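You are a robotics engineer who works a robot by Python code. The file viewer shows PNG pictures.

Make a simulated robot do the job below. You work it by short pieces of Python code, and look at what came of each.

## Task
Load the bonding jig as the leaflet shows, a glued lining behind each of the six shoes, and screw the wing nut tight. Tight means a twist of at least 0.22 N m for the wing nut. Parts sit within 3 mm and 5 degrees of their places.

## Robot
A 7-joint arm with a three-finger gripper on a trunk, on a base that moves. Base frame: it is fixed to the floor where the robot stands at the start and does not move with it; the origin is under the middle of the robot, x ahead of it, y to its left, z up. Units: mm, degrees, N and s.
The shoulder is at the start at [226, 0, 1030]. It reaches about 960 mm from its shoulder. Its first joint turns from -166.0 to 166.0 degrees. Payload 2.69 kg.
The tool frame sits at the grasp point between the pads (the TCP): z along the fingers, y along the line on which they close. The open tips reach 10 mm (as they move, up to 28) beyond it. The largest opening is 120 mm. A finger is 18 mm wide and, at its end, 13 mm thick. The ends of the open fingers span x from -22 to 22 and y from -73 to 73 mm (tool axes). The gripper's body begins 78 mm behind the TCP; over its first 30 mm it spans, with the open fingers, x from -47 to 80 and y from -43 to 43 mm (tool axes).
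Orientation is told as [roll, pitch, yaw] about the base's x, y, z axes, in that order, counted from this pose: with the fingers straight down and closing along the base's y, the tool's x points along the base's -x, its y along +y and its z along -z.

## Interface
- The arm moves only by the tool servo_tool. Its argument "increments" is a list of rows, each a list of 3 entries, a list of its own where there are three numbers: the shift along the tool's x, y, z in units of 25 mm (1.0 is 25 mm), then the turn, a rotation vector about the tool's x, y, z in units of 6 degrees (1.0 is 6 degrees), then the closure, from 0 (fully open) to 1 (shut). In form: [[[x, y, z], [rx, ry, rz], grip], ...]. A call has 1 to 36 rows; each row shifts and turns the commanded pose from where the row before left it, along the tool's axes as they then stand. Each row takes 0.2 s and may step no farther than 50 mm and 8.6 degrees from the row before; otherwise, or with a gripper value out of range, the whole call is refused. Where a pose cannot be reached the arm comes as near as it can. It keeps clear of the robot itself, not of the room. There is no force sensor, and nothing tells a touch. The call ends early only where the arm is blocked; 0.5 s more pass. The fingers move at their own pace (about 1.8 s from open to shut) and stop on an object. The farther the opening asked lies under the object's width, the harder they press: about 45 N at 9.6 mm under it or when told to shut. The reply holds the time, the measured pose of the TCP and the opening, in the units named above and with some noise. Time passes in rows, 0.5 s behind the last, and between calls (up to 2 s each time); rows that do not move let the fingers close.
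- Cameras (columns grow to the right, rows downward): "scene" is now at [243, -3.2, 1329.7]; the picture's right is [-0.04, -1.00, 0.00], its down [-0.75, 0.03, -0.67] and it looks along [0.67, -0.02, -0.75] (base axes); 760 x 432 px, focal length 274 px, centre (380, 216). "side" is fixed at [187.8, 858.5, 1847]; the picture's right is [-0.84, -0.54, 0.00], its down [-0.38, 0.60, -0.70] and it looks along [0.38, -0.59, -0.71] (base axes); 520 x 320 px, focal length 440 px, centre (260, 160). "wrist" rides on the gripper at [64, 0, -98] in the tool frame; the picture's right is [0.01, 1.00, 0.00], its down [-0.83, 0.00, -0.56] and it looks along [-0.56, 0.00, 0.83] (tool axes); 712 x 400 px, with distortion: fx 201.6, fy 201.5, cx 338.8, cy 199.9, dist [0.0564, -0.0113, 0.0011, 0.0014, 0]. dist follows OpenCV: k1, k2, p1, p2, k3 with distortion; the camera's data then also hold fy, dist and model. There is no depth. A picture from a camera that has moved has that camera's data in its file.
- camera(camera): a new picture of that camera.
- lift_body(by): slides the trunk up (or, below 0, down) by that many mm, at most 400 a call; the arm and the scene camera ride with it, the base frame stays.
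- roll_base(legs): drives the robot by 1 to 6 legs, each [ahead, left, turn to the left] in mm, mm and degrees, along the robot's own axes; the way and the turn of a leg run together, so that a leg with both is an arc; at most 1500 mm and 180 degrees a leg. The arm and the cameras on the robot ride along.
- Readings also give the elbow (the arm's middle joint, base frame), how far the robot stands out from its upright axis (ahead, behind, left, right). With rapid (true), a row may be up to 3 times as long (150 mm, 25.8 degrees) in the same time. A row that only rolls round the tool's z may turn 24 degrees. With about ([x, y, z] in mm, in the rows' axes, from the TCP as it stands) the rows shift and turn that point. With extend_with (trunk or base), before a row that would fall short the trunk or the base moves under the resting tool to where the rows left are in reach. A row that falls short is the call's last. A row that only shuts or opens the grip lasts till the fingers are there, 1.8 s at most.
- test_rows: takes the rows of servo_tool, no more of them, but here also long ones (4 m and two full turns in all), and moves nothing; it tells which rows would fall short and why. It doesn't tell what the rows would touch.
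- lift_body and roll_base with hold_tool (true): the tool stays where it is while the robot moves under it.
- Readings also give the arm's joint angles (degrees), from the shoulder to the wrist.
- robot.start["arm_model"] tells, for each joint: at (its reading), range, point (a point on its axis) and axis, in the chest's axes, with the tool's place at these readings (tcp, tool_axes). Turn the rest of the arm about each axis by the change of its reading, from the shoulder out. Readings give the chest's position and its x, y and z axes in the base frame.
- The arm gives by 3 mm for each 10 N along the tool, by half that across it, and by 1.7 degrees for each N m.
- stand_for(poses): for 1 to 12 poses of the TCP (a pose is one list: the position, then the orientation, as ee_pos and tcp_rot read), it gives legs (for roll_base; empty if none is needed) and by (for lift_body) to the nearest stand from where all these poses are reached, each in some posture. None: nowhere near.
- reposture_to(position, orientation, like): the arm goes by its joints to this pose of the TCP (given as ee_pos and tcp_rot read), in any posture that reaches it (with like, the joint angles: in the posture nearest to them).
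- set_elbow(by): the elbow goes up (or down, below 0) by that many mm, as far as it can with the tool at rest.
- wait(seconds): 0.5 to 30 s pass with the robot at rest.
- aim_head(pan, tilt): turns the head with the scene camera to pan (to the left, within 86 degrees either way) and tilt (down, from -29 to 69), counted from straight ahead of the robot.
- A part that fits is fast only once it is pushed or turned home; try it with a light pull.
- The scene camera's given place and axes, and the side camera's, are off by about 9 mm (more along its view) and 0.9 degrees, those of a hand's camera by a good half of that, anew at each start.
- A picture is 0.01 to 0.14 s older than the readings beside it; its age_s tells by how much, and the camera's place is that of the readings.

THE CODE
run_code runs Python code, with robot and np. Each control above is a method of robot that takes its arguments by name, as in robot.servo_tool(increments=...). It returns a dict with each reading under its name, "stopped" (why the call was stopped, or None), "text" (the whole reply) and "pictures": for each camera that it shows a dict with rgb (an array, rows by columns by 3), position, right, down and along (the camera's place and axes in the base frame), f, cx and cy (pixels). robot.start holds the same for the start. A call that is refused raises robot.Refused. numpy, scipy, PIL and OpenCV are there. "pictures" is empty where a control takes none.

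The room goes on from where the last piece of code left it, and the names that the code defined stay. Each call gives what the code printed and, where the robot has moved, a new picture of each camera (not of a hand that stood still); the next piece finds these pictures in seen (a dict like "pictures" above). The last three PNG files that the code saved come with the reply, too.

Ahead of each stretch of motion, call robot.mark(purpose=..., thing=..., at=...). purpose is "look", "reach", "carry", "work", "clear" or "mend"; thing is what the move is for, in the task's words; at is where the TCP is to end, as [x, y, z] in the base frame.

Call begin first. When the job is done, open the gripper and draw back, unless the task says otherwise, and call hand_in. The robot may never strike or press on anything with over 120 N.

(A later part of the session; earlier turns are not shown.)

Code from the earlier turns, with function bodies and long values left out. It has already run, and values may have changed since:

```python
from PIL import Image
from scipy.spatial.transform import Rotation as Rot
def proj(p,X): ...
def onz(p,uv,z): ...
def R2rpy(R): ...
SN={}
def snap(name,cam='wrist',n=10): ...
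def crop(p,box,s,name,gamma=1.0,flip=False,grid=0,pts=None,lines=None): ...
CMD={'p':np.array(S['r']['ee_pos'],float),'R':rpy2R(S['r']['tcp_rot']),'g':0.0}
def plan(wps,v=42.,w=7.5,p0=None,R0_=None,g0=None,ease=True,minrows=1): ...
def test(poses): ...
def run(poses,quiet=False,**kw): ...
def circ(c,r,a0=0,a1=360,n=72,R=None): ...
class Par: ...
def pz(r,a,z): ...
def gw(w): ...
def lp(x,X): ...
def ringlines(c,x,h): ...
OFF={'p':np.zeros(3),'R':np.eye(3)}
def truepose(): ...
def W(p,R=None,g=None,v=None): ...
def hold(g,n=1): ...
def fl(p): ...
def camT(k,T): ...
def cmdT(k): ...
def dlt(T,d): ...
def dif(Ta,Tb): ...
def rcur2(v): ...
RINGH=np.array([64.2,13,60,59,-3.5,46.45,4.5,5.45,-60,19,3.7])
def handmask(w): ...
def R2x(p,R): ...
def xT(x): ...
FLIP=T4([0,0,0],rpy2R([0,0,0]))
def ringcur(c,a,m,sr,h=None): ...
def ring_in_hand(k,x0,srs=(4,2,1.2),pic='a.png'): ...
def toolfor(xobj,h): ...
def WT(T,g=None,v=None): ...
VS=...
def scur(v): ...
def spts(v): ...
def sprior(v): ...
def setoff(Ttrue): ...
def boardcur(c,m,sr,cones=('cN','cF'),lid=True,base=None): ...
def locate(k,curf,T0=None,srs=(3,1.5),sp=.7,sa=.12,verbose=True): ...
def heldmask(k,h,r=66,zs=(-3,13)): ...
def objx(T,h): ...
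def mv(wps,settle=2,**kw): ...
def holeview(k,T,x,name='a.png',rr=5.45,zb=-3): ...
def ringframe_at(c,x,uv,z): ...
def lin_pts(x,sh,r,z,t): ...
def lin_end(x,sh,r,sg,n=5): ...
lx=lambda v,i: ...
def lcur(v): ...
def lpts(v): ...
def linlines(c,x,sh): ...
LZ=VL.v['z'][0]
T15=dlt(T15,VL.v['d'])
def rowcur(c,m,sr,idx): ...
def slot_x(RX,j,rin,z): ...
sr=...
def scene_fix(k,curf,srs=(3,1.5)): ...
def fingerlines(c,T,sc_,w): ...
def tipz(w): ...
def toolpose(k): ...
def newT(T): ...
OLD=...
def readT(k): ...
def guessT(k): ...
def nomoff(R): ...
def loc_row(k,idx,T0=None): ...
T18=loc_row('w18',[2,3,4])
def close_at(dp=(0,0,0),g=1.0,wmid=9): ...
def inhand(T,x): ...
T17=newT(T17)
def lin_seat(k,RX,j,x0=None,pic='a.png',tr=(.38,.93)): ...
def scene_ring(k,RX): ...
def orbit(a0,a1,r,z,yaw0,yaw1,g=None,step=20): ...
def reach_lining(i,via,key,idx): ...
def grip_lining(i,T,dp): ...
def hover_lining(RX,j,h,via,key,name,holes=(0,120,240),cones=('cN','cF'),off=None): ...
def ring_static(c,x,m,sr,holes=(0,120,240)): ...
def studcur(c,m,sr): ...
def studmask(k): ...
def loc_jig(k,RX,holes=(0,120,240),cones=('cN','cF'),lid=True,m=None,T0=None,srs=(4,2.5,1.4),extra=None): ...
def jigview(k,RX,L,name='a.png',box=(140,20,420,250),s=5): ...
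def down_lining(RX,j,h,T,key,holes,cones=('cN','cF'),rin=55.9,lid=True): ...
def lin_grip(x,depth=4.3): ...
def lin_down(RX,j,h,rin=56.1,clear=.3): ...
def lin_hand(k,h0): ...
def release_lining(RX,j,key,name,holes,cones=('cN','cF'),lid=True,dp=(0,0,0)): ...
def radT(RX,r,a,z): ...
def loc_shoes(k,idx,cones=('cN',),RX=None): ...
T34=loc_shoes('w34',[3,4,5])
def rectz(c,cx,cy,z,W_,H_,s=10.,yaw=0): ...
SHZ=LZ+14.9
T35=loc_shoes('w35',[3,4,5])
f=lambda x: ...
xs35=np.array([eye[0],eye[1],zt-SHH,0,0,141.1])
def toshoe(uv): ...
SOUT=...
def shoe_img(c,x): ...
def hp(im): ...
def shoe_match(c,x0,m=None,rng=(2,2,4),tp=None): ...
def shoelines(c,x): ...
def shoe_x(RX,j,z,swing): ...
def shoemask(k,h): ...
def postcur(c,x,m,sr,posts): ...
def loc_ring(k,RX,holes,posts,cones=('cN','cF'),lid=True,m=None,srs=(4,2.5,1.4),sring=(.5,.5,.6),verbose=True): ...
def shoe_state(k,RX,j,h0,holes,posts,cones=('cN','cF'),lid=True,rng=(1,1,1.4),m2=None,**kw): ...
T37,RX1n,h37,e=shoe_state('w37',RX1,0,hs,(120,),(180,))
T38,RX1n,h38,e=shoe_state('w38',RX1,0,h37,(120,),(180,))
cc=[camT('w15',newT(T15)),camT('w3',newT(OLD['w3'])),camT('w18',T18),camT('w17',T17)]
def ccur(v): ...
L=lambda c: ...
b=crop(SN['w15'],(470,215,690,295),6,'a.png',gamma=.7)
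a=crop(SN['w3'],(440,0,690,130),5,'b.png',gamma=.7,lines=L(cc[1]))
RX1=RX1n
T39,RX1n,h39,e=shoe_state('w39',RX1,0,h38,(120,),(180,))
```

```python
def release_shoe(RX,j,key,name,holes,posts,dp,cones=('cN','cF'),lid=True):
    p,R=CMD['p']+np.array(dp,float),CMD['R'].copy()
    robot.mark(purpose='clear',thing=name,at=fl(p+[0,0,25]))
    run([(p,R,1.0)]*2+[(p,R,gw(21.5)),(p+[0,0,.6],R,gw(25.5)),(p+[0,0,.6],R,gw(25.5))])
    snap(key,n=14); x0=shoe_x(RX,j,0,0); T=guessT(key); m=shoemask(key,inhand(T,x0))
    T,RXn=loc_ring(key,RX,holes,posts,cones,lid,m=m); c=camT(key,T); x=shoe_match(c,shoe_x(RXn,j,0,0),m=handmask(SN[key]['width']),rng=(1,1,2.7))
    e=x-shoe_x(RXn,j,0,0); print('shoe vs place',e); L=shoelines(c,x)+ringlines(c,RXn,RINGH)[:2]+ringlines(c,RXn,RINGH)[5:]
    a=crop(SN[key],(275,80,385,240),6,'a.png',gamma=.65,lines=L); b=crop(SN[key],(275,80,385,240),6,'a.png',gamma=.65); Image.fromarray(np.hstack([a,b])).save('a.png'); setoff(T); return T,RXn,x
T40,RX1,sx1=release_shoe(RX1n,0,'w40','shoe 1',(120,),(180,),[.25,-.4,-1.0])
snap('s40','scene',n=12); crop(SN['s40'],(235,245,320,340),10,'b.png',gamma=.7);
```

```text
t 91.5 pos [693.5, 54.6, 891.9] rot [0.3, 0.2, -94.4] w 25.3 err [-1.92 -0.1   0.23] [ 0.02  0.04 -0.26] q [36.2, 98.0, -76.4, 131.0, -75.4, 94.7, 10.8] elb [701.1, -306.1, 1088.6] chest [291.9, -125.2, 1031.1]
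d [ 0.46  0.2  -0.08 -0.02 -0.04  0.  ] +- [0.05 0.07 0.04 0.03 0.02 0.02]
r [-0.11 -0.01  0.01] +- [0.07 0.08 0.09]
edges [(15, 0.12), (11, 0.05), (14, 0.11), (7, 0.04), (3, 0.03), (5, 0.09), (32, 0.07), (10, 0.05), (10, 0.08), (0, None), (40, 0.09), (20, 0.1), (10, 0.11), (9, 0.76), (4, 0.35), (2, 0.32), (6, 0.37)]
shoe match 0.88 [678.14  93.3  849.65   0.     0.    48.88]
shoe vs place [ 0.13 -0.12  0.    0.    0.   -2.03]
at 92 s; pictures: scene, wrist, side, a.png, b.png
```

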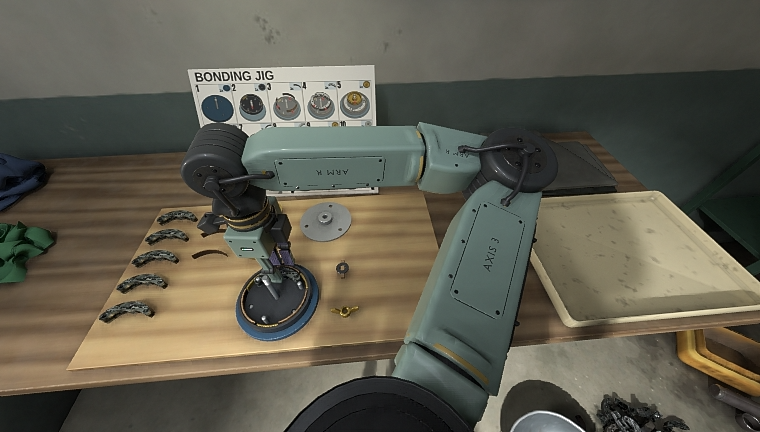

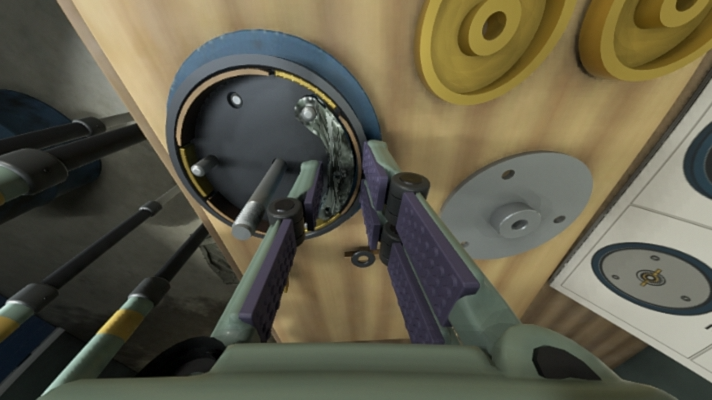

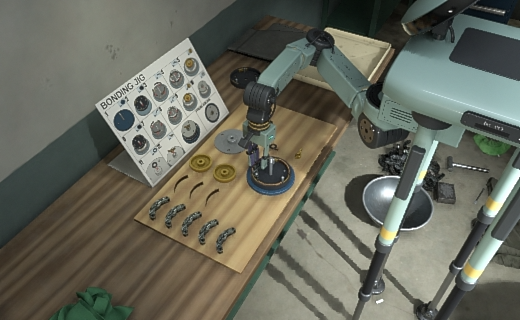

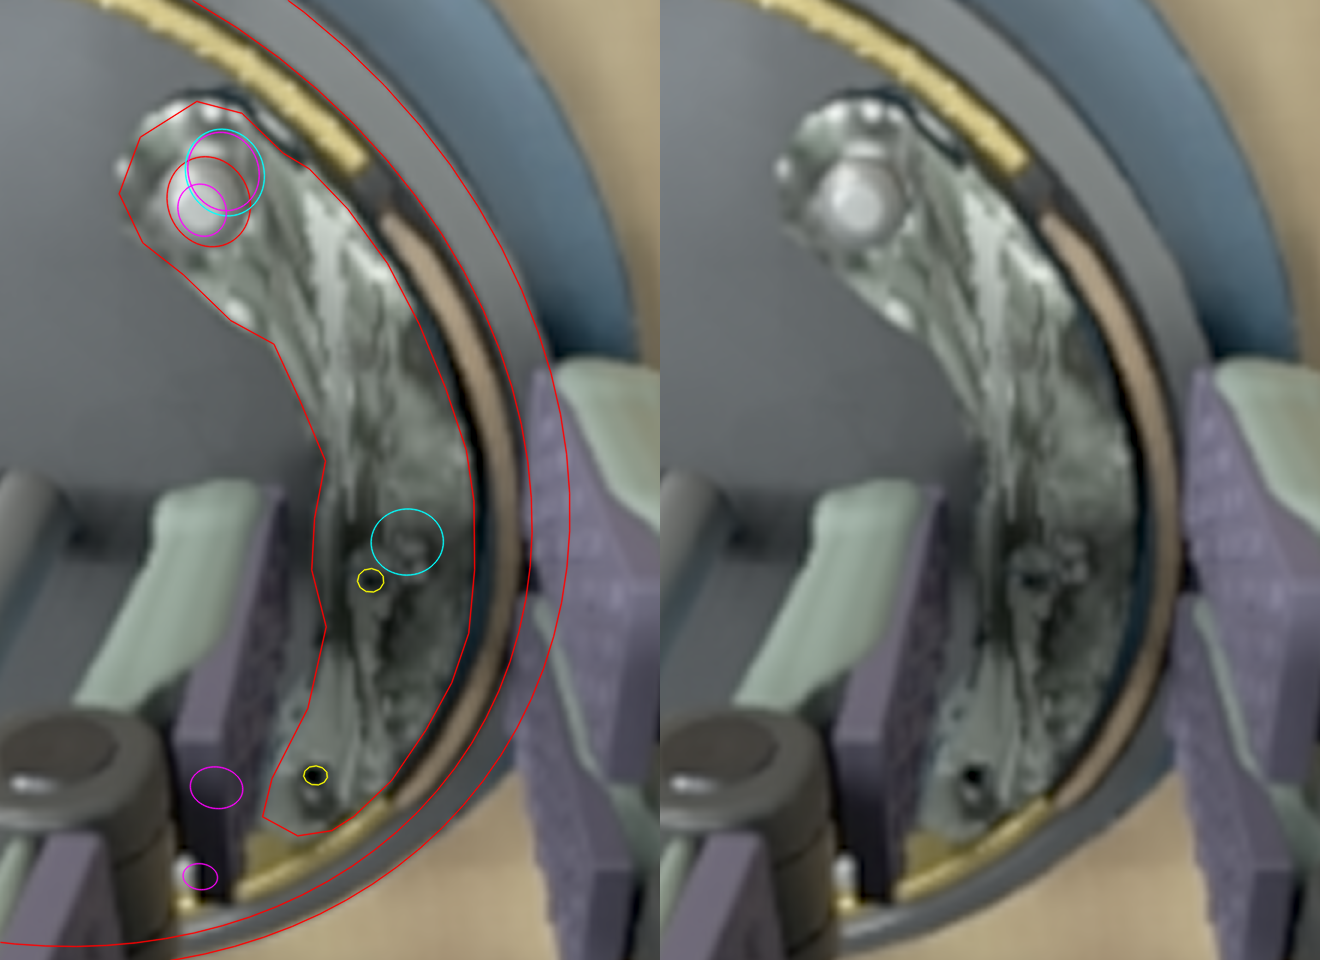

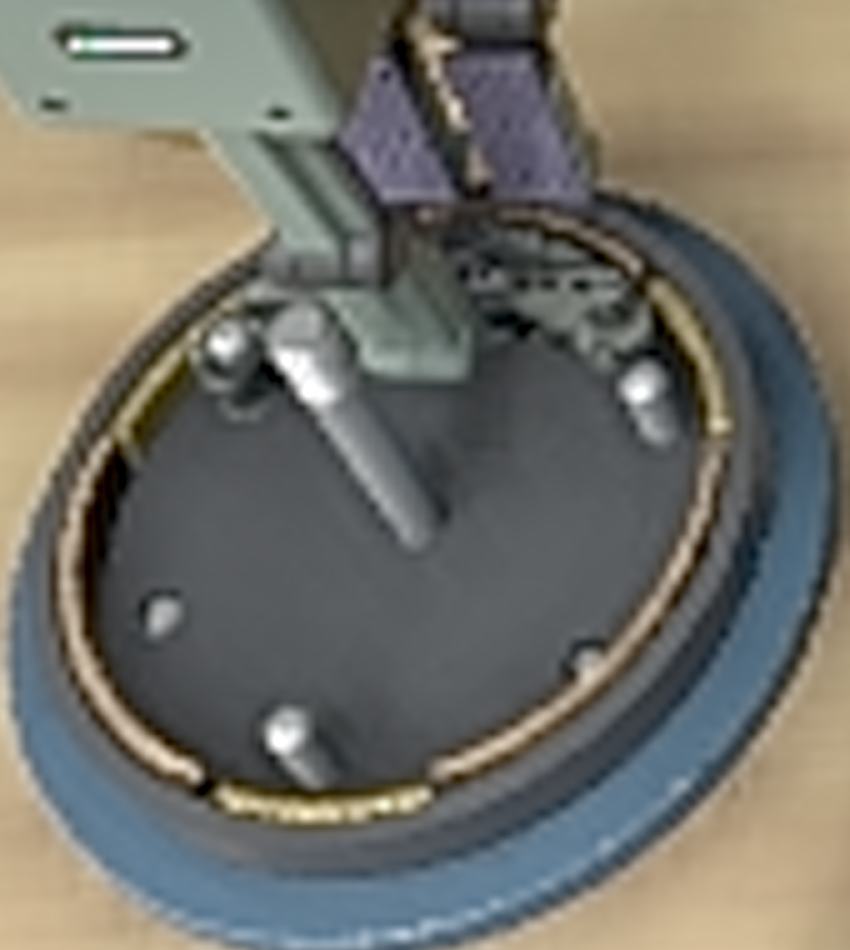

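```python
SX=[objx(T35,xs35)]; SX[0][2:5]=[LZ,0,0]; print(SX[0])
c35=camT('w35',T35); c34=camT('w34',T34)
for i in range(1,6):
    x0=SX[0]+np.r_[pz(57.1*i,2.7,0),0,0,0]
    SX.append(shoe_match(c35,x0,m=handmask(28.9),rng=(2,2,1.4)) if i<3 else x0)
HS=np.array([-36.75,-18.8,-38.1,0,0,145.1])
def loc_shoe_row(k,i,idx,cones=('cN',)):
    T=loc_shoes(k,idx,cones); return T
def reach_shoe(i,via,key,idx,cones=('cN',),off=(-.6,1.0,3.3)):
    Tg=toolfor(SX[i],HS); OFF['p']=np.array(off,float); OFF['R']=Rot.from_rotvec(np.radians([.3,.1,-.15])).as_matrix()
    robot.mark(purpose='reach',thing='shoe %d'%(i+1),at=fl(Tg[:3,3]))
    mv(via()+[W(Tg[:3,3]+[0,-8,32],Tg[:3,:3],gw(29)),W(Tg[:3,3]+[0,0,16],Tg[:3,:3],gw(29),22),WT(Tg,gw(29),9)],v=36,w=8.3)
    snap(key,n=12); T=loc_shoes(key,idx,cones) if idx else guessT(key); print('T-cmd',dif(T,cmdT(key))); setoff(T)
    h0=inhand(T,SX[i]); h0[3:5]=0; c=camT(key,FLIP); h=shoe_match(c,h0,m=handmask(29),rng=(3,3,2.7)); print('expected',h0,'vs HS',h-HS)
    crop(SN[key],(280,85,400,240),5,'a.png',gamma=.7,lines=shoelines(c,h))
    d=(h-HS)[:3]; dp=T[:3,:3]@FLIP[:3,:3].T@d; print('shift',dp); return T,h,dp
p0=CMD['p'].copy()
T41,h,dp=reach_shoe(1,lambda:[(p0+[0,0,20],None,gw(26),14),W([690,135,920],[0,0,-90],gw(29))],'w41',[3,4,5])
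```

```text
[570.47 357.09 832.61   0.     0.    51.54]
shoe match 0.94 [627.78 359.58 832.61   0.     0.    51.47]
shoe match 0.86 [685.29 361.97 832.61   0.     0.    51.39]
t 94.8 pos [642.0, 320.1, 869.1] rot [-0.2, -0.1, -93.5] w 29.3 err [-2.81 -0.61  1.69] [ 0.21  0.31 -0.02] q [-9.6, 101.3, -88.6, 100.1, -78.5, 89.5, 23.4] elb [735.3, -29.5, 1101.5] chest [291.9, -125.2, 1030.4]
d [ 0.79 -0.13  0.05  0.19  0.02 -0.34] +- [0.2  0.36 0.3  0.1  0.04 0.06]
edges [(0, None), (0, None), (0, None), (0, None), (0, None), (0, None), (19, 0.07), (19, 0.04), (0, None), (22, 0.07), (22, 0.13), (5, 0.13), (18, 0.34)]
T-cmd [-0.77  0.76  4.19  0.39  0.37 -0.44]
shoe match 0.07 [-35.45 -15.52 -39.13   0.     0.   144.04]
expected [-36.86 -18.64 -39.13   0.     0.   145.38] vs HS [ 1.3   3.28 -1.03  0.    0.   -1.06]
shift [ 3.18 -1.52 -1.05]
at 95 s; pictures: scene, wrist, side, a.png
```

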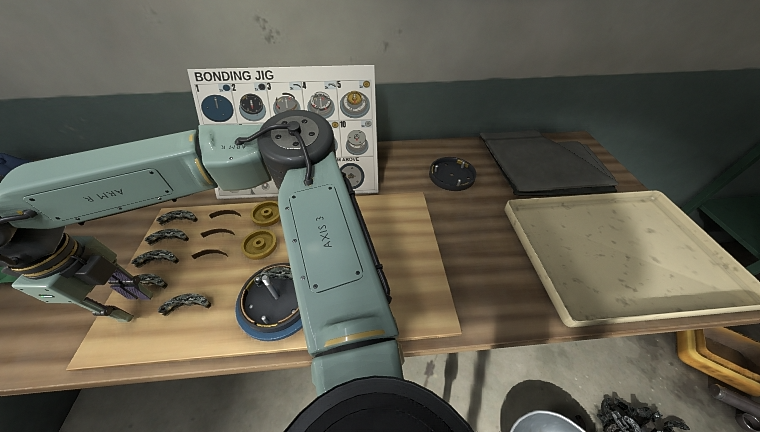

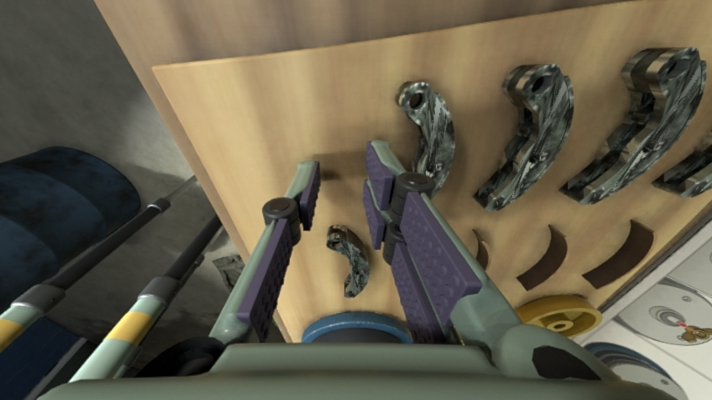

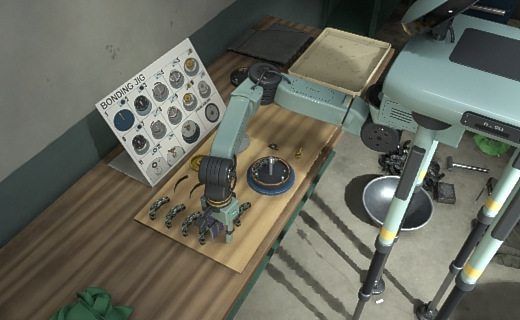

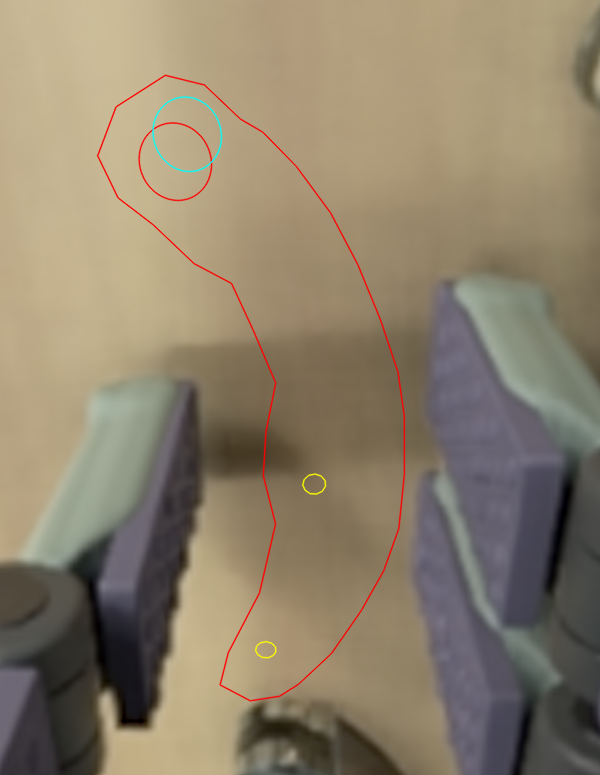

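```python
snap('s41','scene',n=12); snap('d41','side',n=10)
c41=camT('w41',T41); e=onz(c41,[(336.5,241)],SHZ)[0]; print(e)
cs=scene_ring('s22',RX1); print(onz(cs,[(164,308.5)],SHZ))
best=None
for yaw in (35,45,55,65):
    x=shoe_match(c41,np.r_[e[:2],LZ,0,0,yaw],m=handmask(29.3),rng=(3,3,5.4))
a=crop(SN['w41'],(305,215,395,310),7,'a.png',gamma=.7,grid=10)
a=crop(SN['s40'],(60,190,480,380),3,'b.png'); b=crop(SN['s41'],(60,190,480,380),3,'b.png'); Image.fromarray(np.vstack([a,b])).save('b.png')
a=crop(SN['d3'],(130,110,340,275),4,'c.png'); b=crop(SN['d41'],(130,110,340,275),4,'c.png'); Image.fromarray(np.hstack([a,b])).save('c.png')
```

```text
[636.45 263.79 847.51]
d [-1.09  3.86  1.19  0.32  0.2   0.14] +- [0.83 1.12 0.67 0.08 0.07 0.1 ]
edges [(20, 0.17), (20, 0.12), (20, 0.07), (10, 0.13), (50, 0.09), (10, 0.25), (10, 0.12), (10, 0.1)]
[[635.43 257.61 847.51]]
shoe match 0.17 [636.49 265.35 832.61   0.     0.    39.81]
shoe match 0.19 [633.73 261.12 832.61   0.     0.    41.82]
shoe match 0.83 [635.78 260.9  832.61   0.     0.    54.71]
shoe match 0.83 [635.79 260.9  832.61   0.     0.    54.68]
at 95 s; pictures: a.png, b.png, c.png
```

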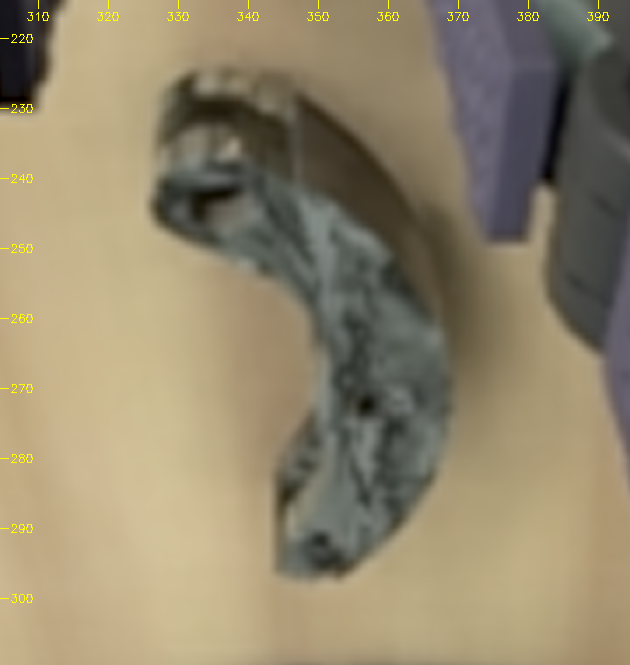

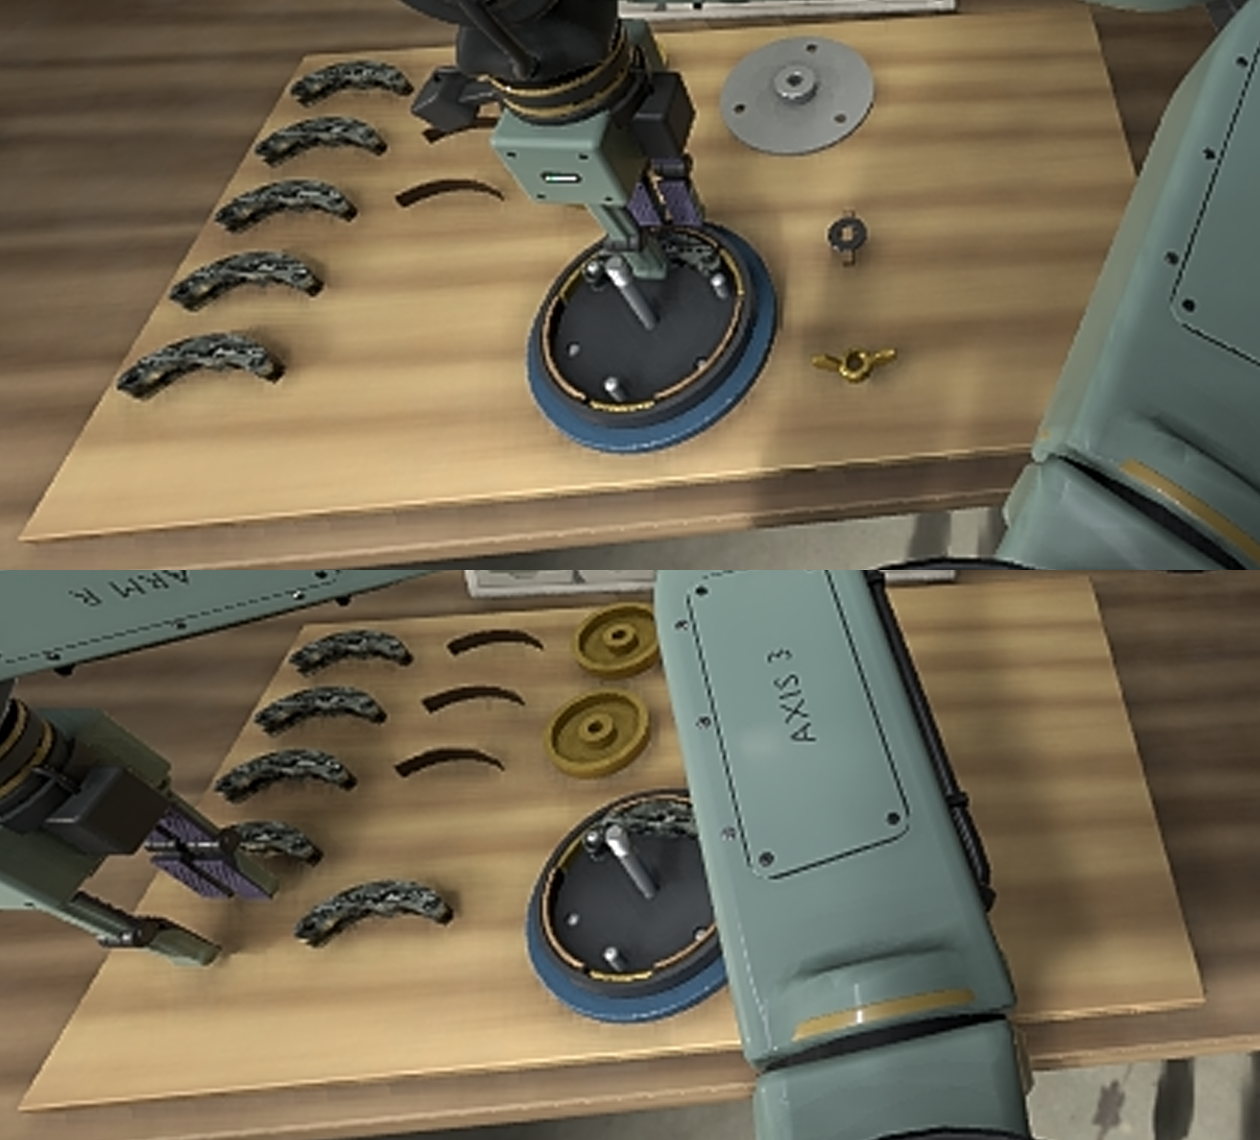

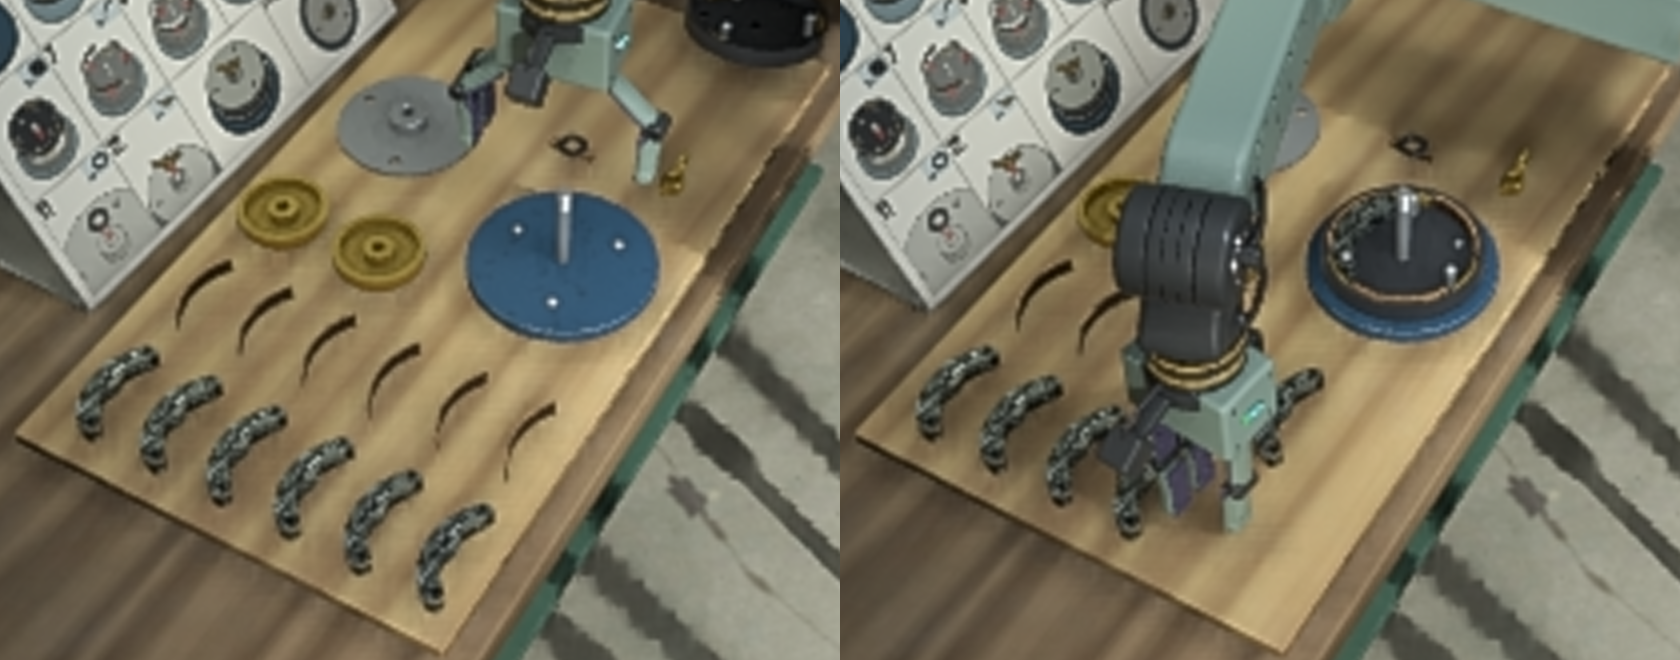

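```python
SX[1]=np.array([635.8,260.6,LZ,0,0,54.7])
def reach_shoe(i,via,key,idx,cones=('cN',),off=(-.7,.9,3.5),purpose='reach',hi=True):
    Tg=toolfor(SX[i],HS); OFF['p']=np.array(off,float); OFF['R']=Rot.from_rotvec(np.radians([.3,.2,-.2])).as_matrix()
    robot.mark(purpose=purpose,thing='shoe %d'%(i+1),at=fl(Tg[:3,3]))
    mv(via()+([W(Tg[:3,3]+[0,-8,32],Tg[:3,:3],gw(29))] if hi else [])+[W(Tg[:3,3]+[0,0,17],Tg[:3,:3],gw(29),22),WT(Tg,gw(29),9)],v=36,w=8.3)
    snap(key,n=12); T=loc_shoes(key,idx,cones) if idx else guessT(key); print('T-cmd',dif(T,cmdT(key))); setoff(T)
    h0=inhand(T,SX[i]); h0[3:5]=0; c=camT(key,FLIP); h=shoe_match(c,h0,m=handmask(29),rng=(3,3,2.7)); print('expected',h0,'vs HS',h-HS)
    crop(SN[key],(280,85,400,240),5,'a.png',gamma=.7,lines=shoelines(c,h))
    d=(h-HS)[:3]; dp=T[:3,:3]@FLIP[:3,:3].T@d; print('shift',dp); return T,h,dp
p0=CMD['p'].copy()
T42,h,dp=reach_shoe(1,lambda:[(p0+[1,-15,17],None,gw(29),16)],'w42',[3,4,5],cones=('cF',),off=(-1,.4,3.3),hi=False)
```

```text
t 97.3 pos [653.2, 223.2, 868.4] rot [0.2, -0.4, -90.1] w 29.3 err [-2.14 -0.12  0.99] [-0.1  0.   0.1] q [6.0, 100.9, -85.4, 116.0, -78.3, 89.7, 20.6] elb [747.7, -124.1, 1097.9] chest [291.9, -125.3, 1030.9]
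d [ 0.41 -0.54 -0.42  0.21 -0.05  0.02] +- [0.08 0.09 0.13 0.02 0.02 0.02]
edges [(26, 0.09), (20, 0.09), (14, 0.14), (22, 0.03), (22, 0.06), (0, None), (22, 0.06), (22, 0.05), (5, 0.25), (17, 0.11), (9, 0.1), (5, 0.11), (11, 0.95)]
T-cmd [-1.04  0.01  3.21  0.19  0.1  -0.02]
shoe match 0.91 [-36.88 -18.84 -37.91   0.     0.   145.33]
expected [-37.27 -18.71 -37.91   0.     0.   144.92] vs HS [-0.13 -0.04  0.19  0.    0.    0.23]
shift [-0.04  0.13  0.19]
at 97 s; pictures: scene, wrist, side, a.png
```

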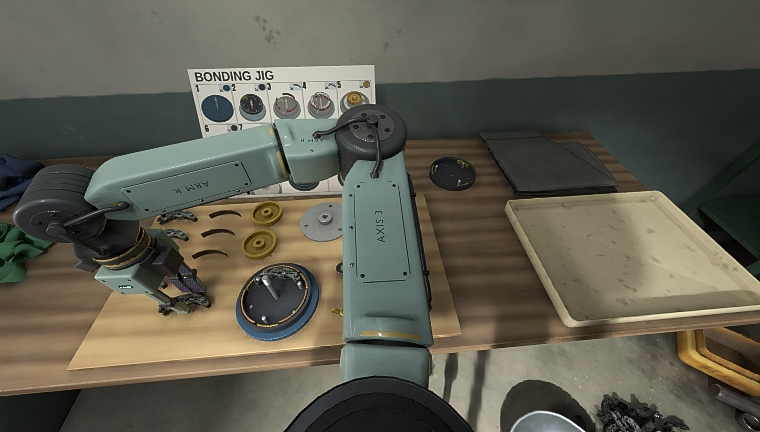

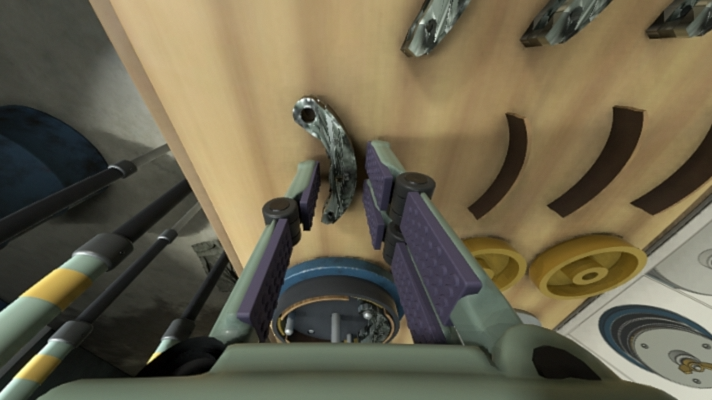

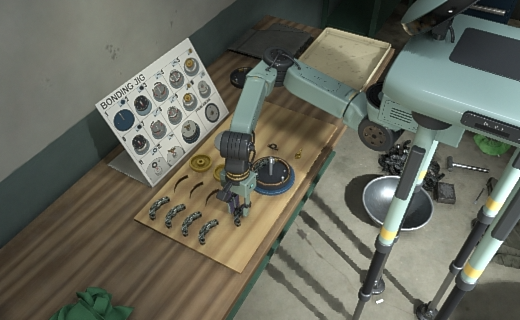

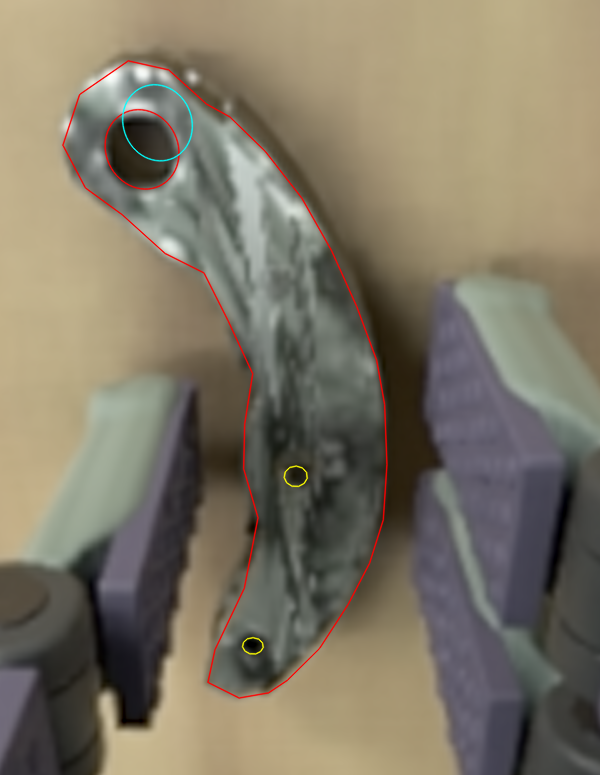

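```python
def grip_shoe(h,dp,key):
    r=close_at([dp[0],dp[1],0],wmid=22); assert 15.5<r['width']<19.5,'grip width'
    snap(key,n=8); h0=HS.copy(); h0[2]=h[2]; return shoe_match(camT(key,FLIP),h0,m=handmask(r['width']),rng=(1,1,1.4))
def hover_shoe(RX,j,h,via,key,name,off,swing=3,roff=(0,.15,-.1)):
    Th=toolfor(shoe_x(RX,j,22.5,swing),h); print(Th[:3,3],R2rpy(Th[:3,:3]))
    robot.mark(purpose='carry',thing=name,at=fl(Th[:3,3]-[0,0,15]))
    p0=CMD['p'].copy(); OFF['p']=np.array(off,float); OFF['R']=Rot.from_rotvec(np.radians(roff)).as_matrix()
    ps=plan([(p0+[0,0,24],None,1.0,14)]+via()+[W(Th[:3,3]+[0,0,9],Th[:3,:3]),WT(Th,None,9)],v=34,w=8.3); test(ps); run(ps+[ps[-1]]*2)
    snap(key,n=14); return Th
hs=grip_shoe(h,dp,'w43')
Th=hover_shoe(RX1,1,hs,lambda:[W([650,200,918],[0,0,-70]),W([633,130,922],[0,0,5])],'w44','shoe 2',[-2.9,-.7,3.0],roff=(-.2,.05,-.05))
T44,RX1n,h44,e=shoe_state('w44',RX1,1,hs,(240,),(300,),cones=())
```

```text
t 98.9 pos [653.1, 223.3, 868.4] rot [0.1, -0.4, -90.1] w 17.3 err [-2.2  -0.15  0.99] [-0.1  0.1  0.1] q [6.0, 100.8, -85.4, 116.0, -78.3, 89.7, 20.5] elb [747.7, -124.1, 1097.9] chest [291.9, -125.2, 1030.9]
shoe match 0.93 [-36.91 -18.91 -37.91   0.     0.   145.24]
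[629.64  96.38 910.06] [ 0.    0.   22.67]
19 rows: every row is in reach
t 103.2 pos [630.9, 96.0, 908.4] rot [0.4, 0.0, 22.5] w 17.3 err [-1.64 -1.08  1.34] [ 0.17  0.2  -0.22] q [26.3, 98.4, -72.4, 134.2, -71.6, 96.1, -92.1] elb [723.7, -249.1, 1093.6] chest [292.0, -125.2, 1030.4]
shoe match 0.88 [-36.93 -18.91 -37.91   0.     0.   145.27]
d [ 0.47  0.38  0.72 -0.01 -0.21 -0.07] +- [0.12 0.1  0.12 0.06 0.02 0.04]
r [0.06 0.27 0.37] +- [0.1  0.11 0.09]
edges [(37, 0.07), (10, 0.04), (5, 0.09), (10, 0.12), (31, 0.06), (22, 0.09), (9, 0.16), (9, 0.13), (3, 0.04), (3, 0.16), (10, 0.19)]
ring [648.78  57.63 849.65   0.     0.    -8.72] eye-post [-0.    0.6  23.98  0.21 -0.01 -3.6 ] T-cmd [-2.75 -0.39  4.6   0.01  0.04 -0.31]
at 103 s; pictures: scene, wrist, side, a.png
```

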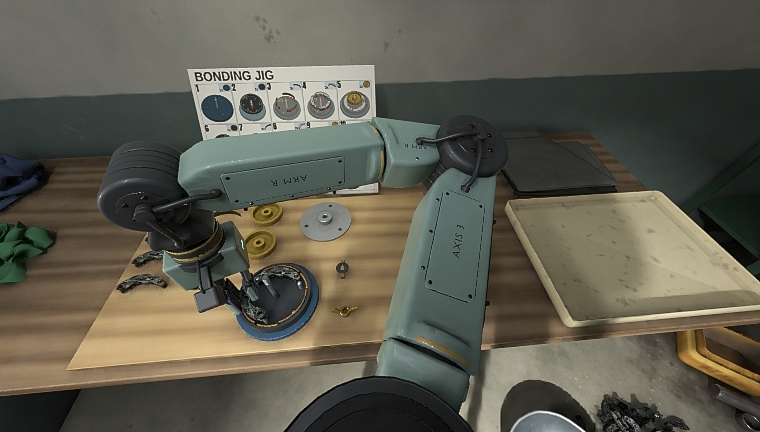

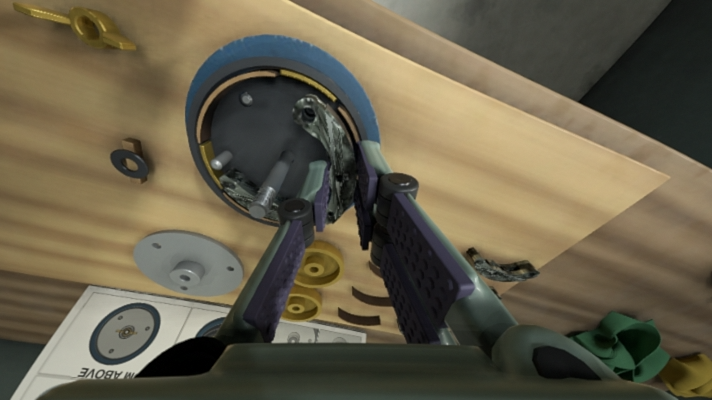

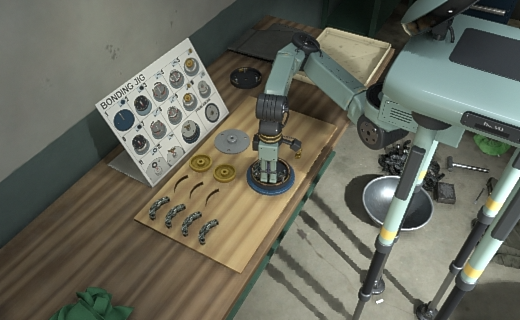

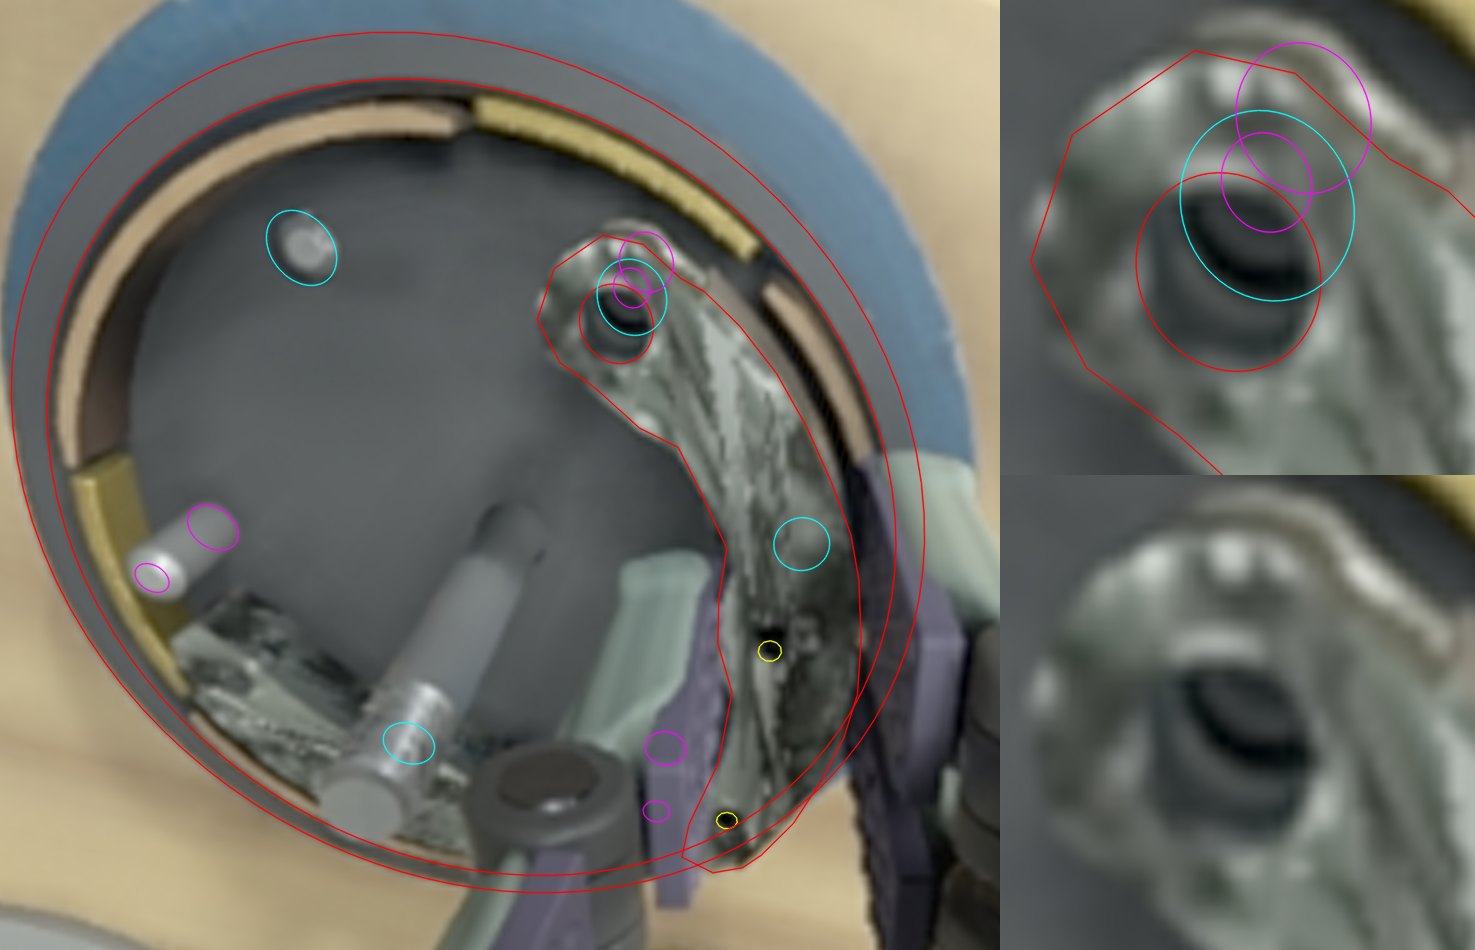

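```python
def polyd(A,B):
    def dens(P): return np.vstack([np.linspace(P[i],P[i+1],12) for i in range(len(P)-1)])[:,:2]
    a,b=dens(A),dens(B); return np.sqrt(((a[:,None]-b[None])**2).sum(-1)).min()
for sw in (0,1,2,3,4): print(sw,polyd(lp(shoe_x(RX1,1,0,sw),SOUT),lp(sx1,SOUT)).round(1),polyd(lp(shoe_x(RX1,2,0,2),SOUT),lp(shoe_x(RX1,0,0,sw),SOUT)).round(1),polyd(lp(shoe_x(RX1,2,0,sw),SOUT),lp(sx1,SOUT)).round(1))
RX1=RX1n
mv([WT(toolfor(shoe_x(RX1,1,21,2.2),h44),None,2.0),WT(toolfor(shoe_x(RX1,1,15.6,2.2),h44),None,2.5)])
snap('w45',n=12); T45,RX1n,h45,e=shoe_state('w45',RX1,1,h44,(240,),(300,),cones=())
```

```text
0 5.0 4.8 2.6
1 3.8 3.7 2.6
2 2.7 2.6 2.6
3 1.7 1.5 2.6
4 0.6 0.4 2.5
t 104.9 pos [630.4, 96.4, 899.0] rot [0.3, 0.0, 24.0] w 17.3 err [-1.37 -0.87  0.44] [ 0.28  0.16 -0.12] q [26.3, 97.7, -73.6, 134.9, -72.9, 95.6, -93.3] elb [725.2, -252.1, 1088.4] chest [292.0, -125.2, 1030.4]
shoe match 0.89 [-36.87 -18.93 -37.91   0.     0.   145.32]
d [ 0.31 -0.43 -0.29  0.07 -0.15  0.03] +- [0.13 0.11 0.1  0.05 0.02 0.04]
r [ 0.12 -0.08  0.  ] +- [0.11 0.11 0.08]
edges [(39, 0.1), (10, 0.08), (10, 0.17), (10, 0.05), (31, 0.07), (19, 0.07), (9, 0.12), (9, 0.24), (4, 0.1), (3, 0.16), (9, 0.14)]
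ring [648.9   57.56 849.65   0.     0.    -8.72] eye-post [-0.16 -0.46 14.68  0.2   0.03 -2.04] T-cmd [-2.89 -1.02  3.78  0.21  0.07 -0.2 ]
at 105 s; pictures: scene, wrist, side, a.png
```

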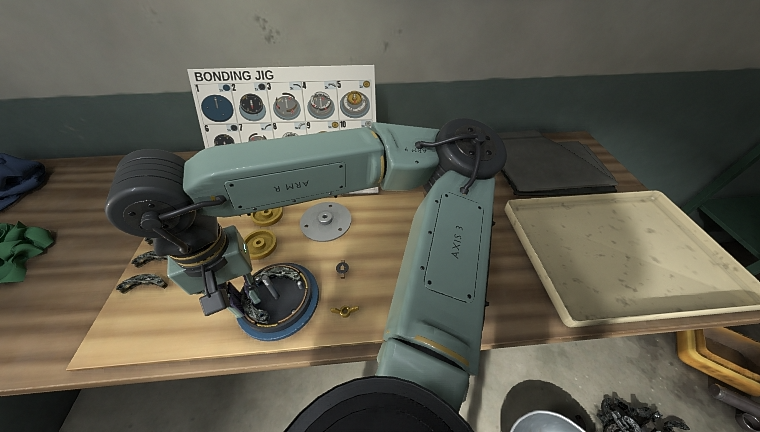

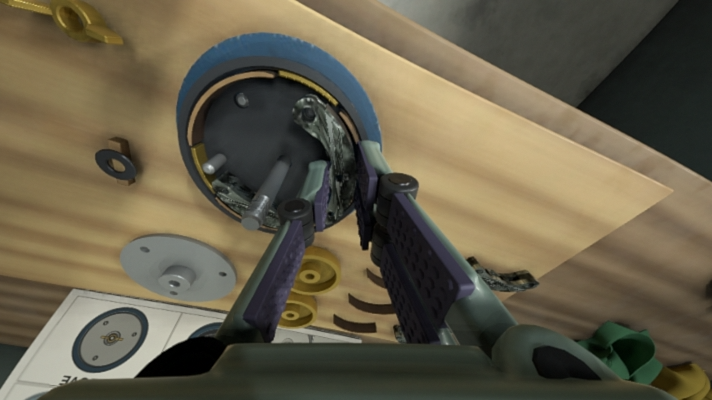

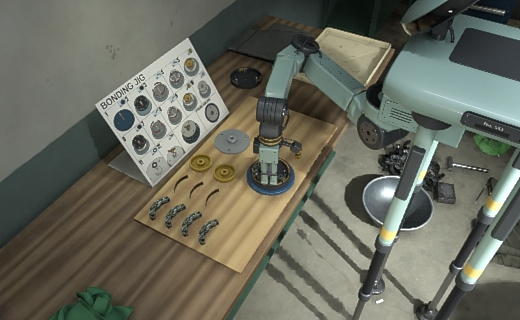

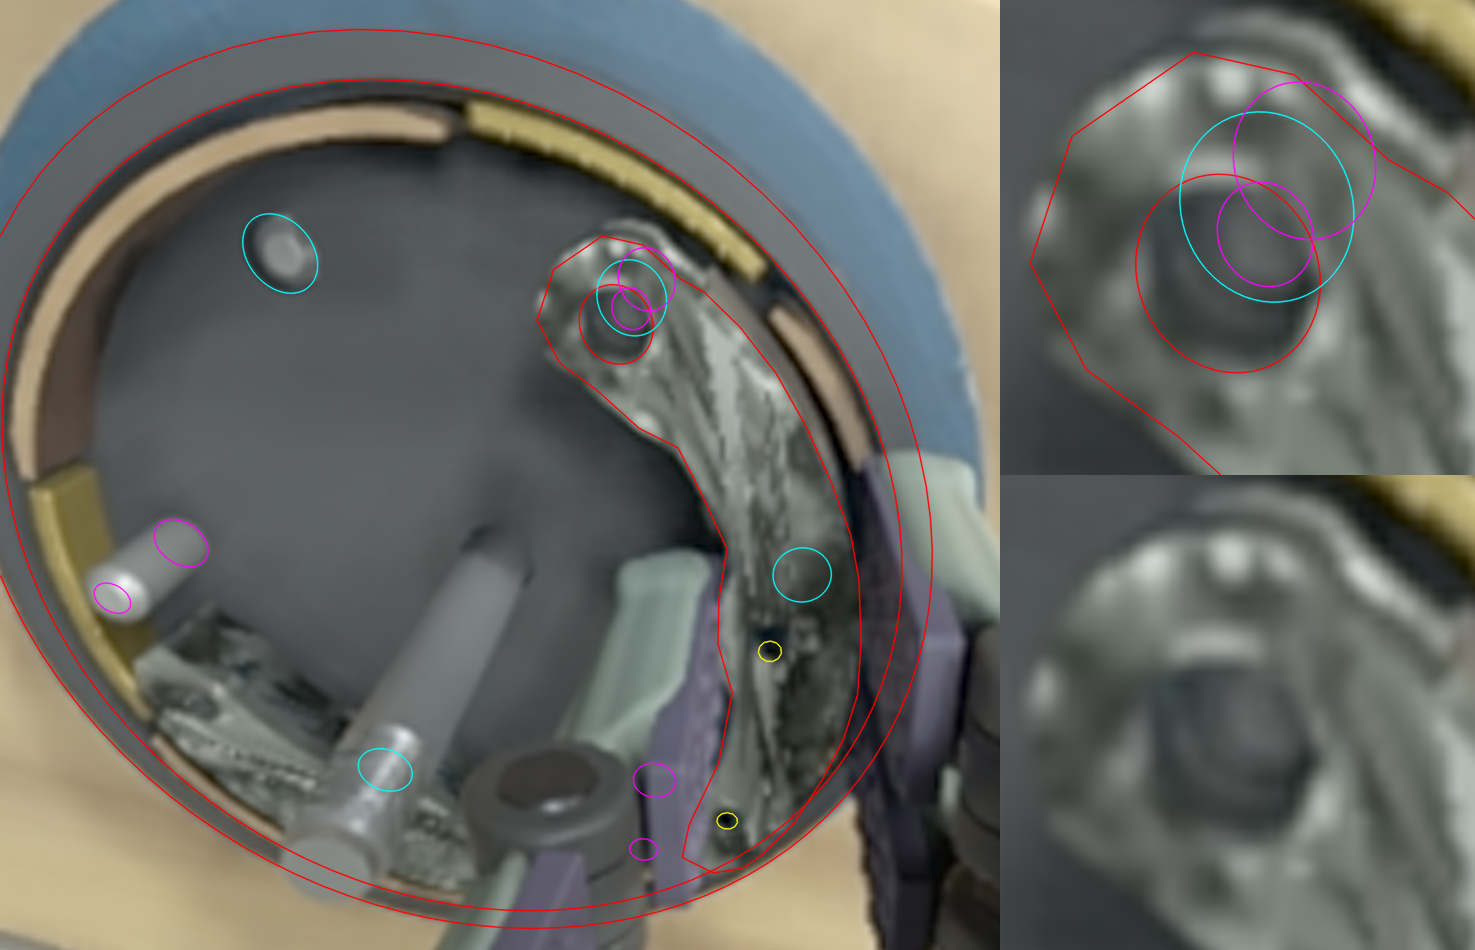

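```python
import inspect
names=['release_shoe','shoe_state','hover_shoe','grip_shoe','reach_shoe','shoe_x','orbit','mv','WT','W','close_at','hold','setoff','nomoff']
RX1=RX1n
robot.mark(purpose='carry',thing='shoe 2',at=fl(toolfor(shoe_x(RX1,1,7.2,0),h45)[:3,3]))
mv([WT(toolfor(shoe_x(RX1,1,10.5,1.8),h45),None,3),WT(toolfor(shoe_x(RX1,1,7.2,0),h45),None,2.5)])
snap('w46',n=14)
T46,RX1n,h46,e46=shoe_state('w46',RX1,1,h45,(240,),(300,),cones=())
```

```text
t 106.4 pos [629.3, 98.3, 891.9] rot [-0.1, 0.2, 26.0] w 17.3 err [-1.45 -0.48  0.92] [ 0.03  0.2  -0.16] q [25.6, 97.2, -74.8, 135.2, -74.0, 95.5, -94.7] elb [730.2, -247.8, 1085.3] chest [292.0, -125.2, 1030.4]
shoe match 0.89 [-36.89 -18.91 -37.91   0.     0.   145.29]
d [-0.29  0.03  0.04  0.07 -0.25 -0.  ] +- [0.12 0.1  0.08 0.04 0.02 0.04]
r [-0.06  0.04 -0.07] +- [0.1  0.1  0.07]
edges [(43, 0.09), (10, 0.1), (10, 0.14), (10, 0.08), (34, 0.07), (20, 0.08), (12, 0.13), (9, 0.36), (4, 0.16), (4, 0.08), (10, 0.2)]
ring [648.84  57.6  849.65   0.     0.    -8.79] eye-post [-0.58  0.18  7.59 -0.09 -0.07  0.02] T-cmd [-3.54 -0.71  4.15  0.12 -0.01 -0.22]
at 106 s; pictures: scene, wrist, side, a.png
```

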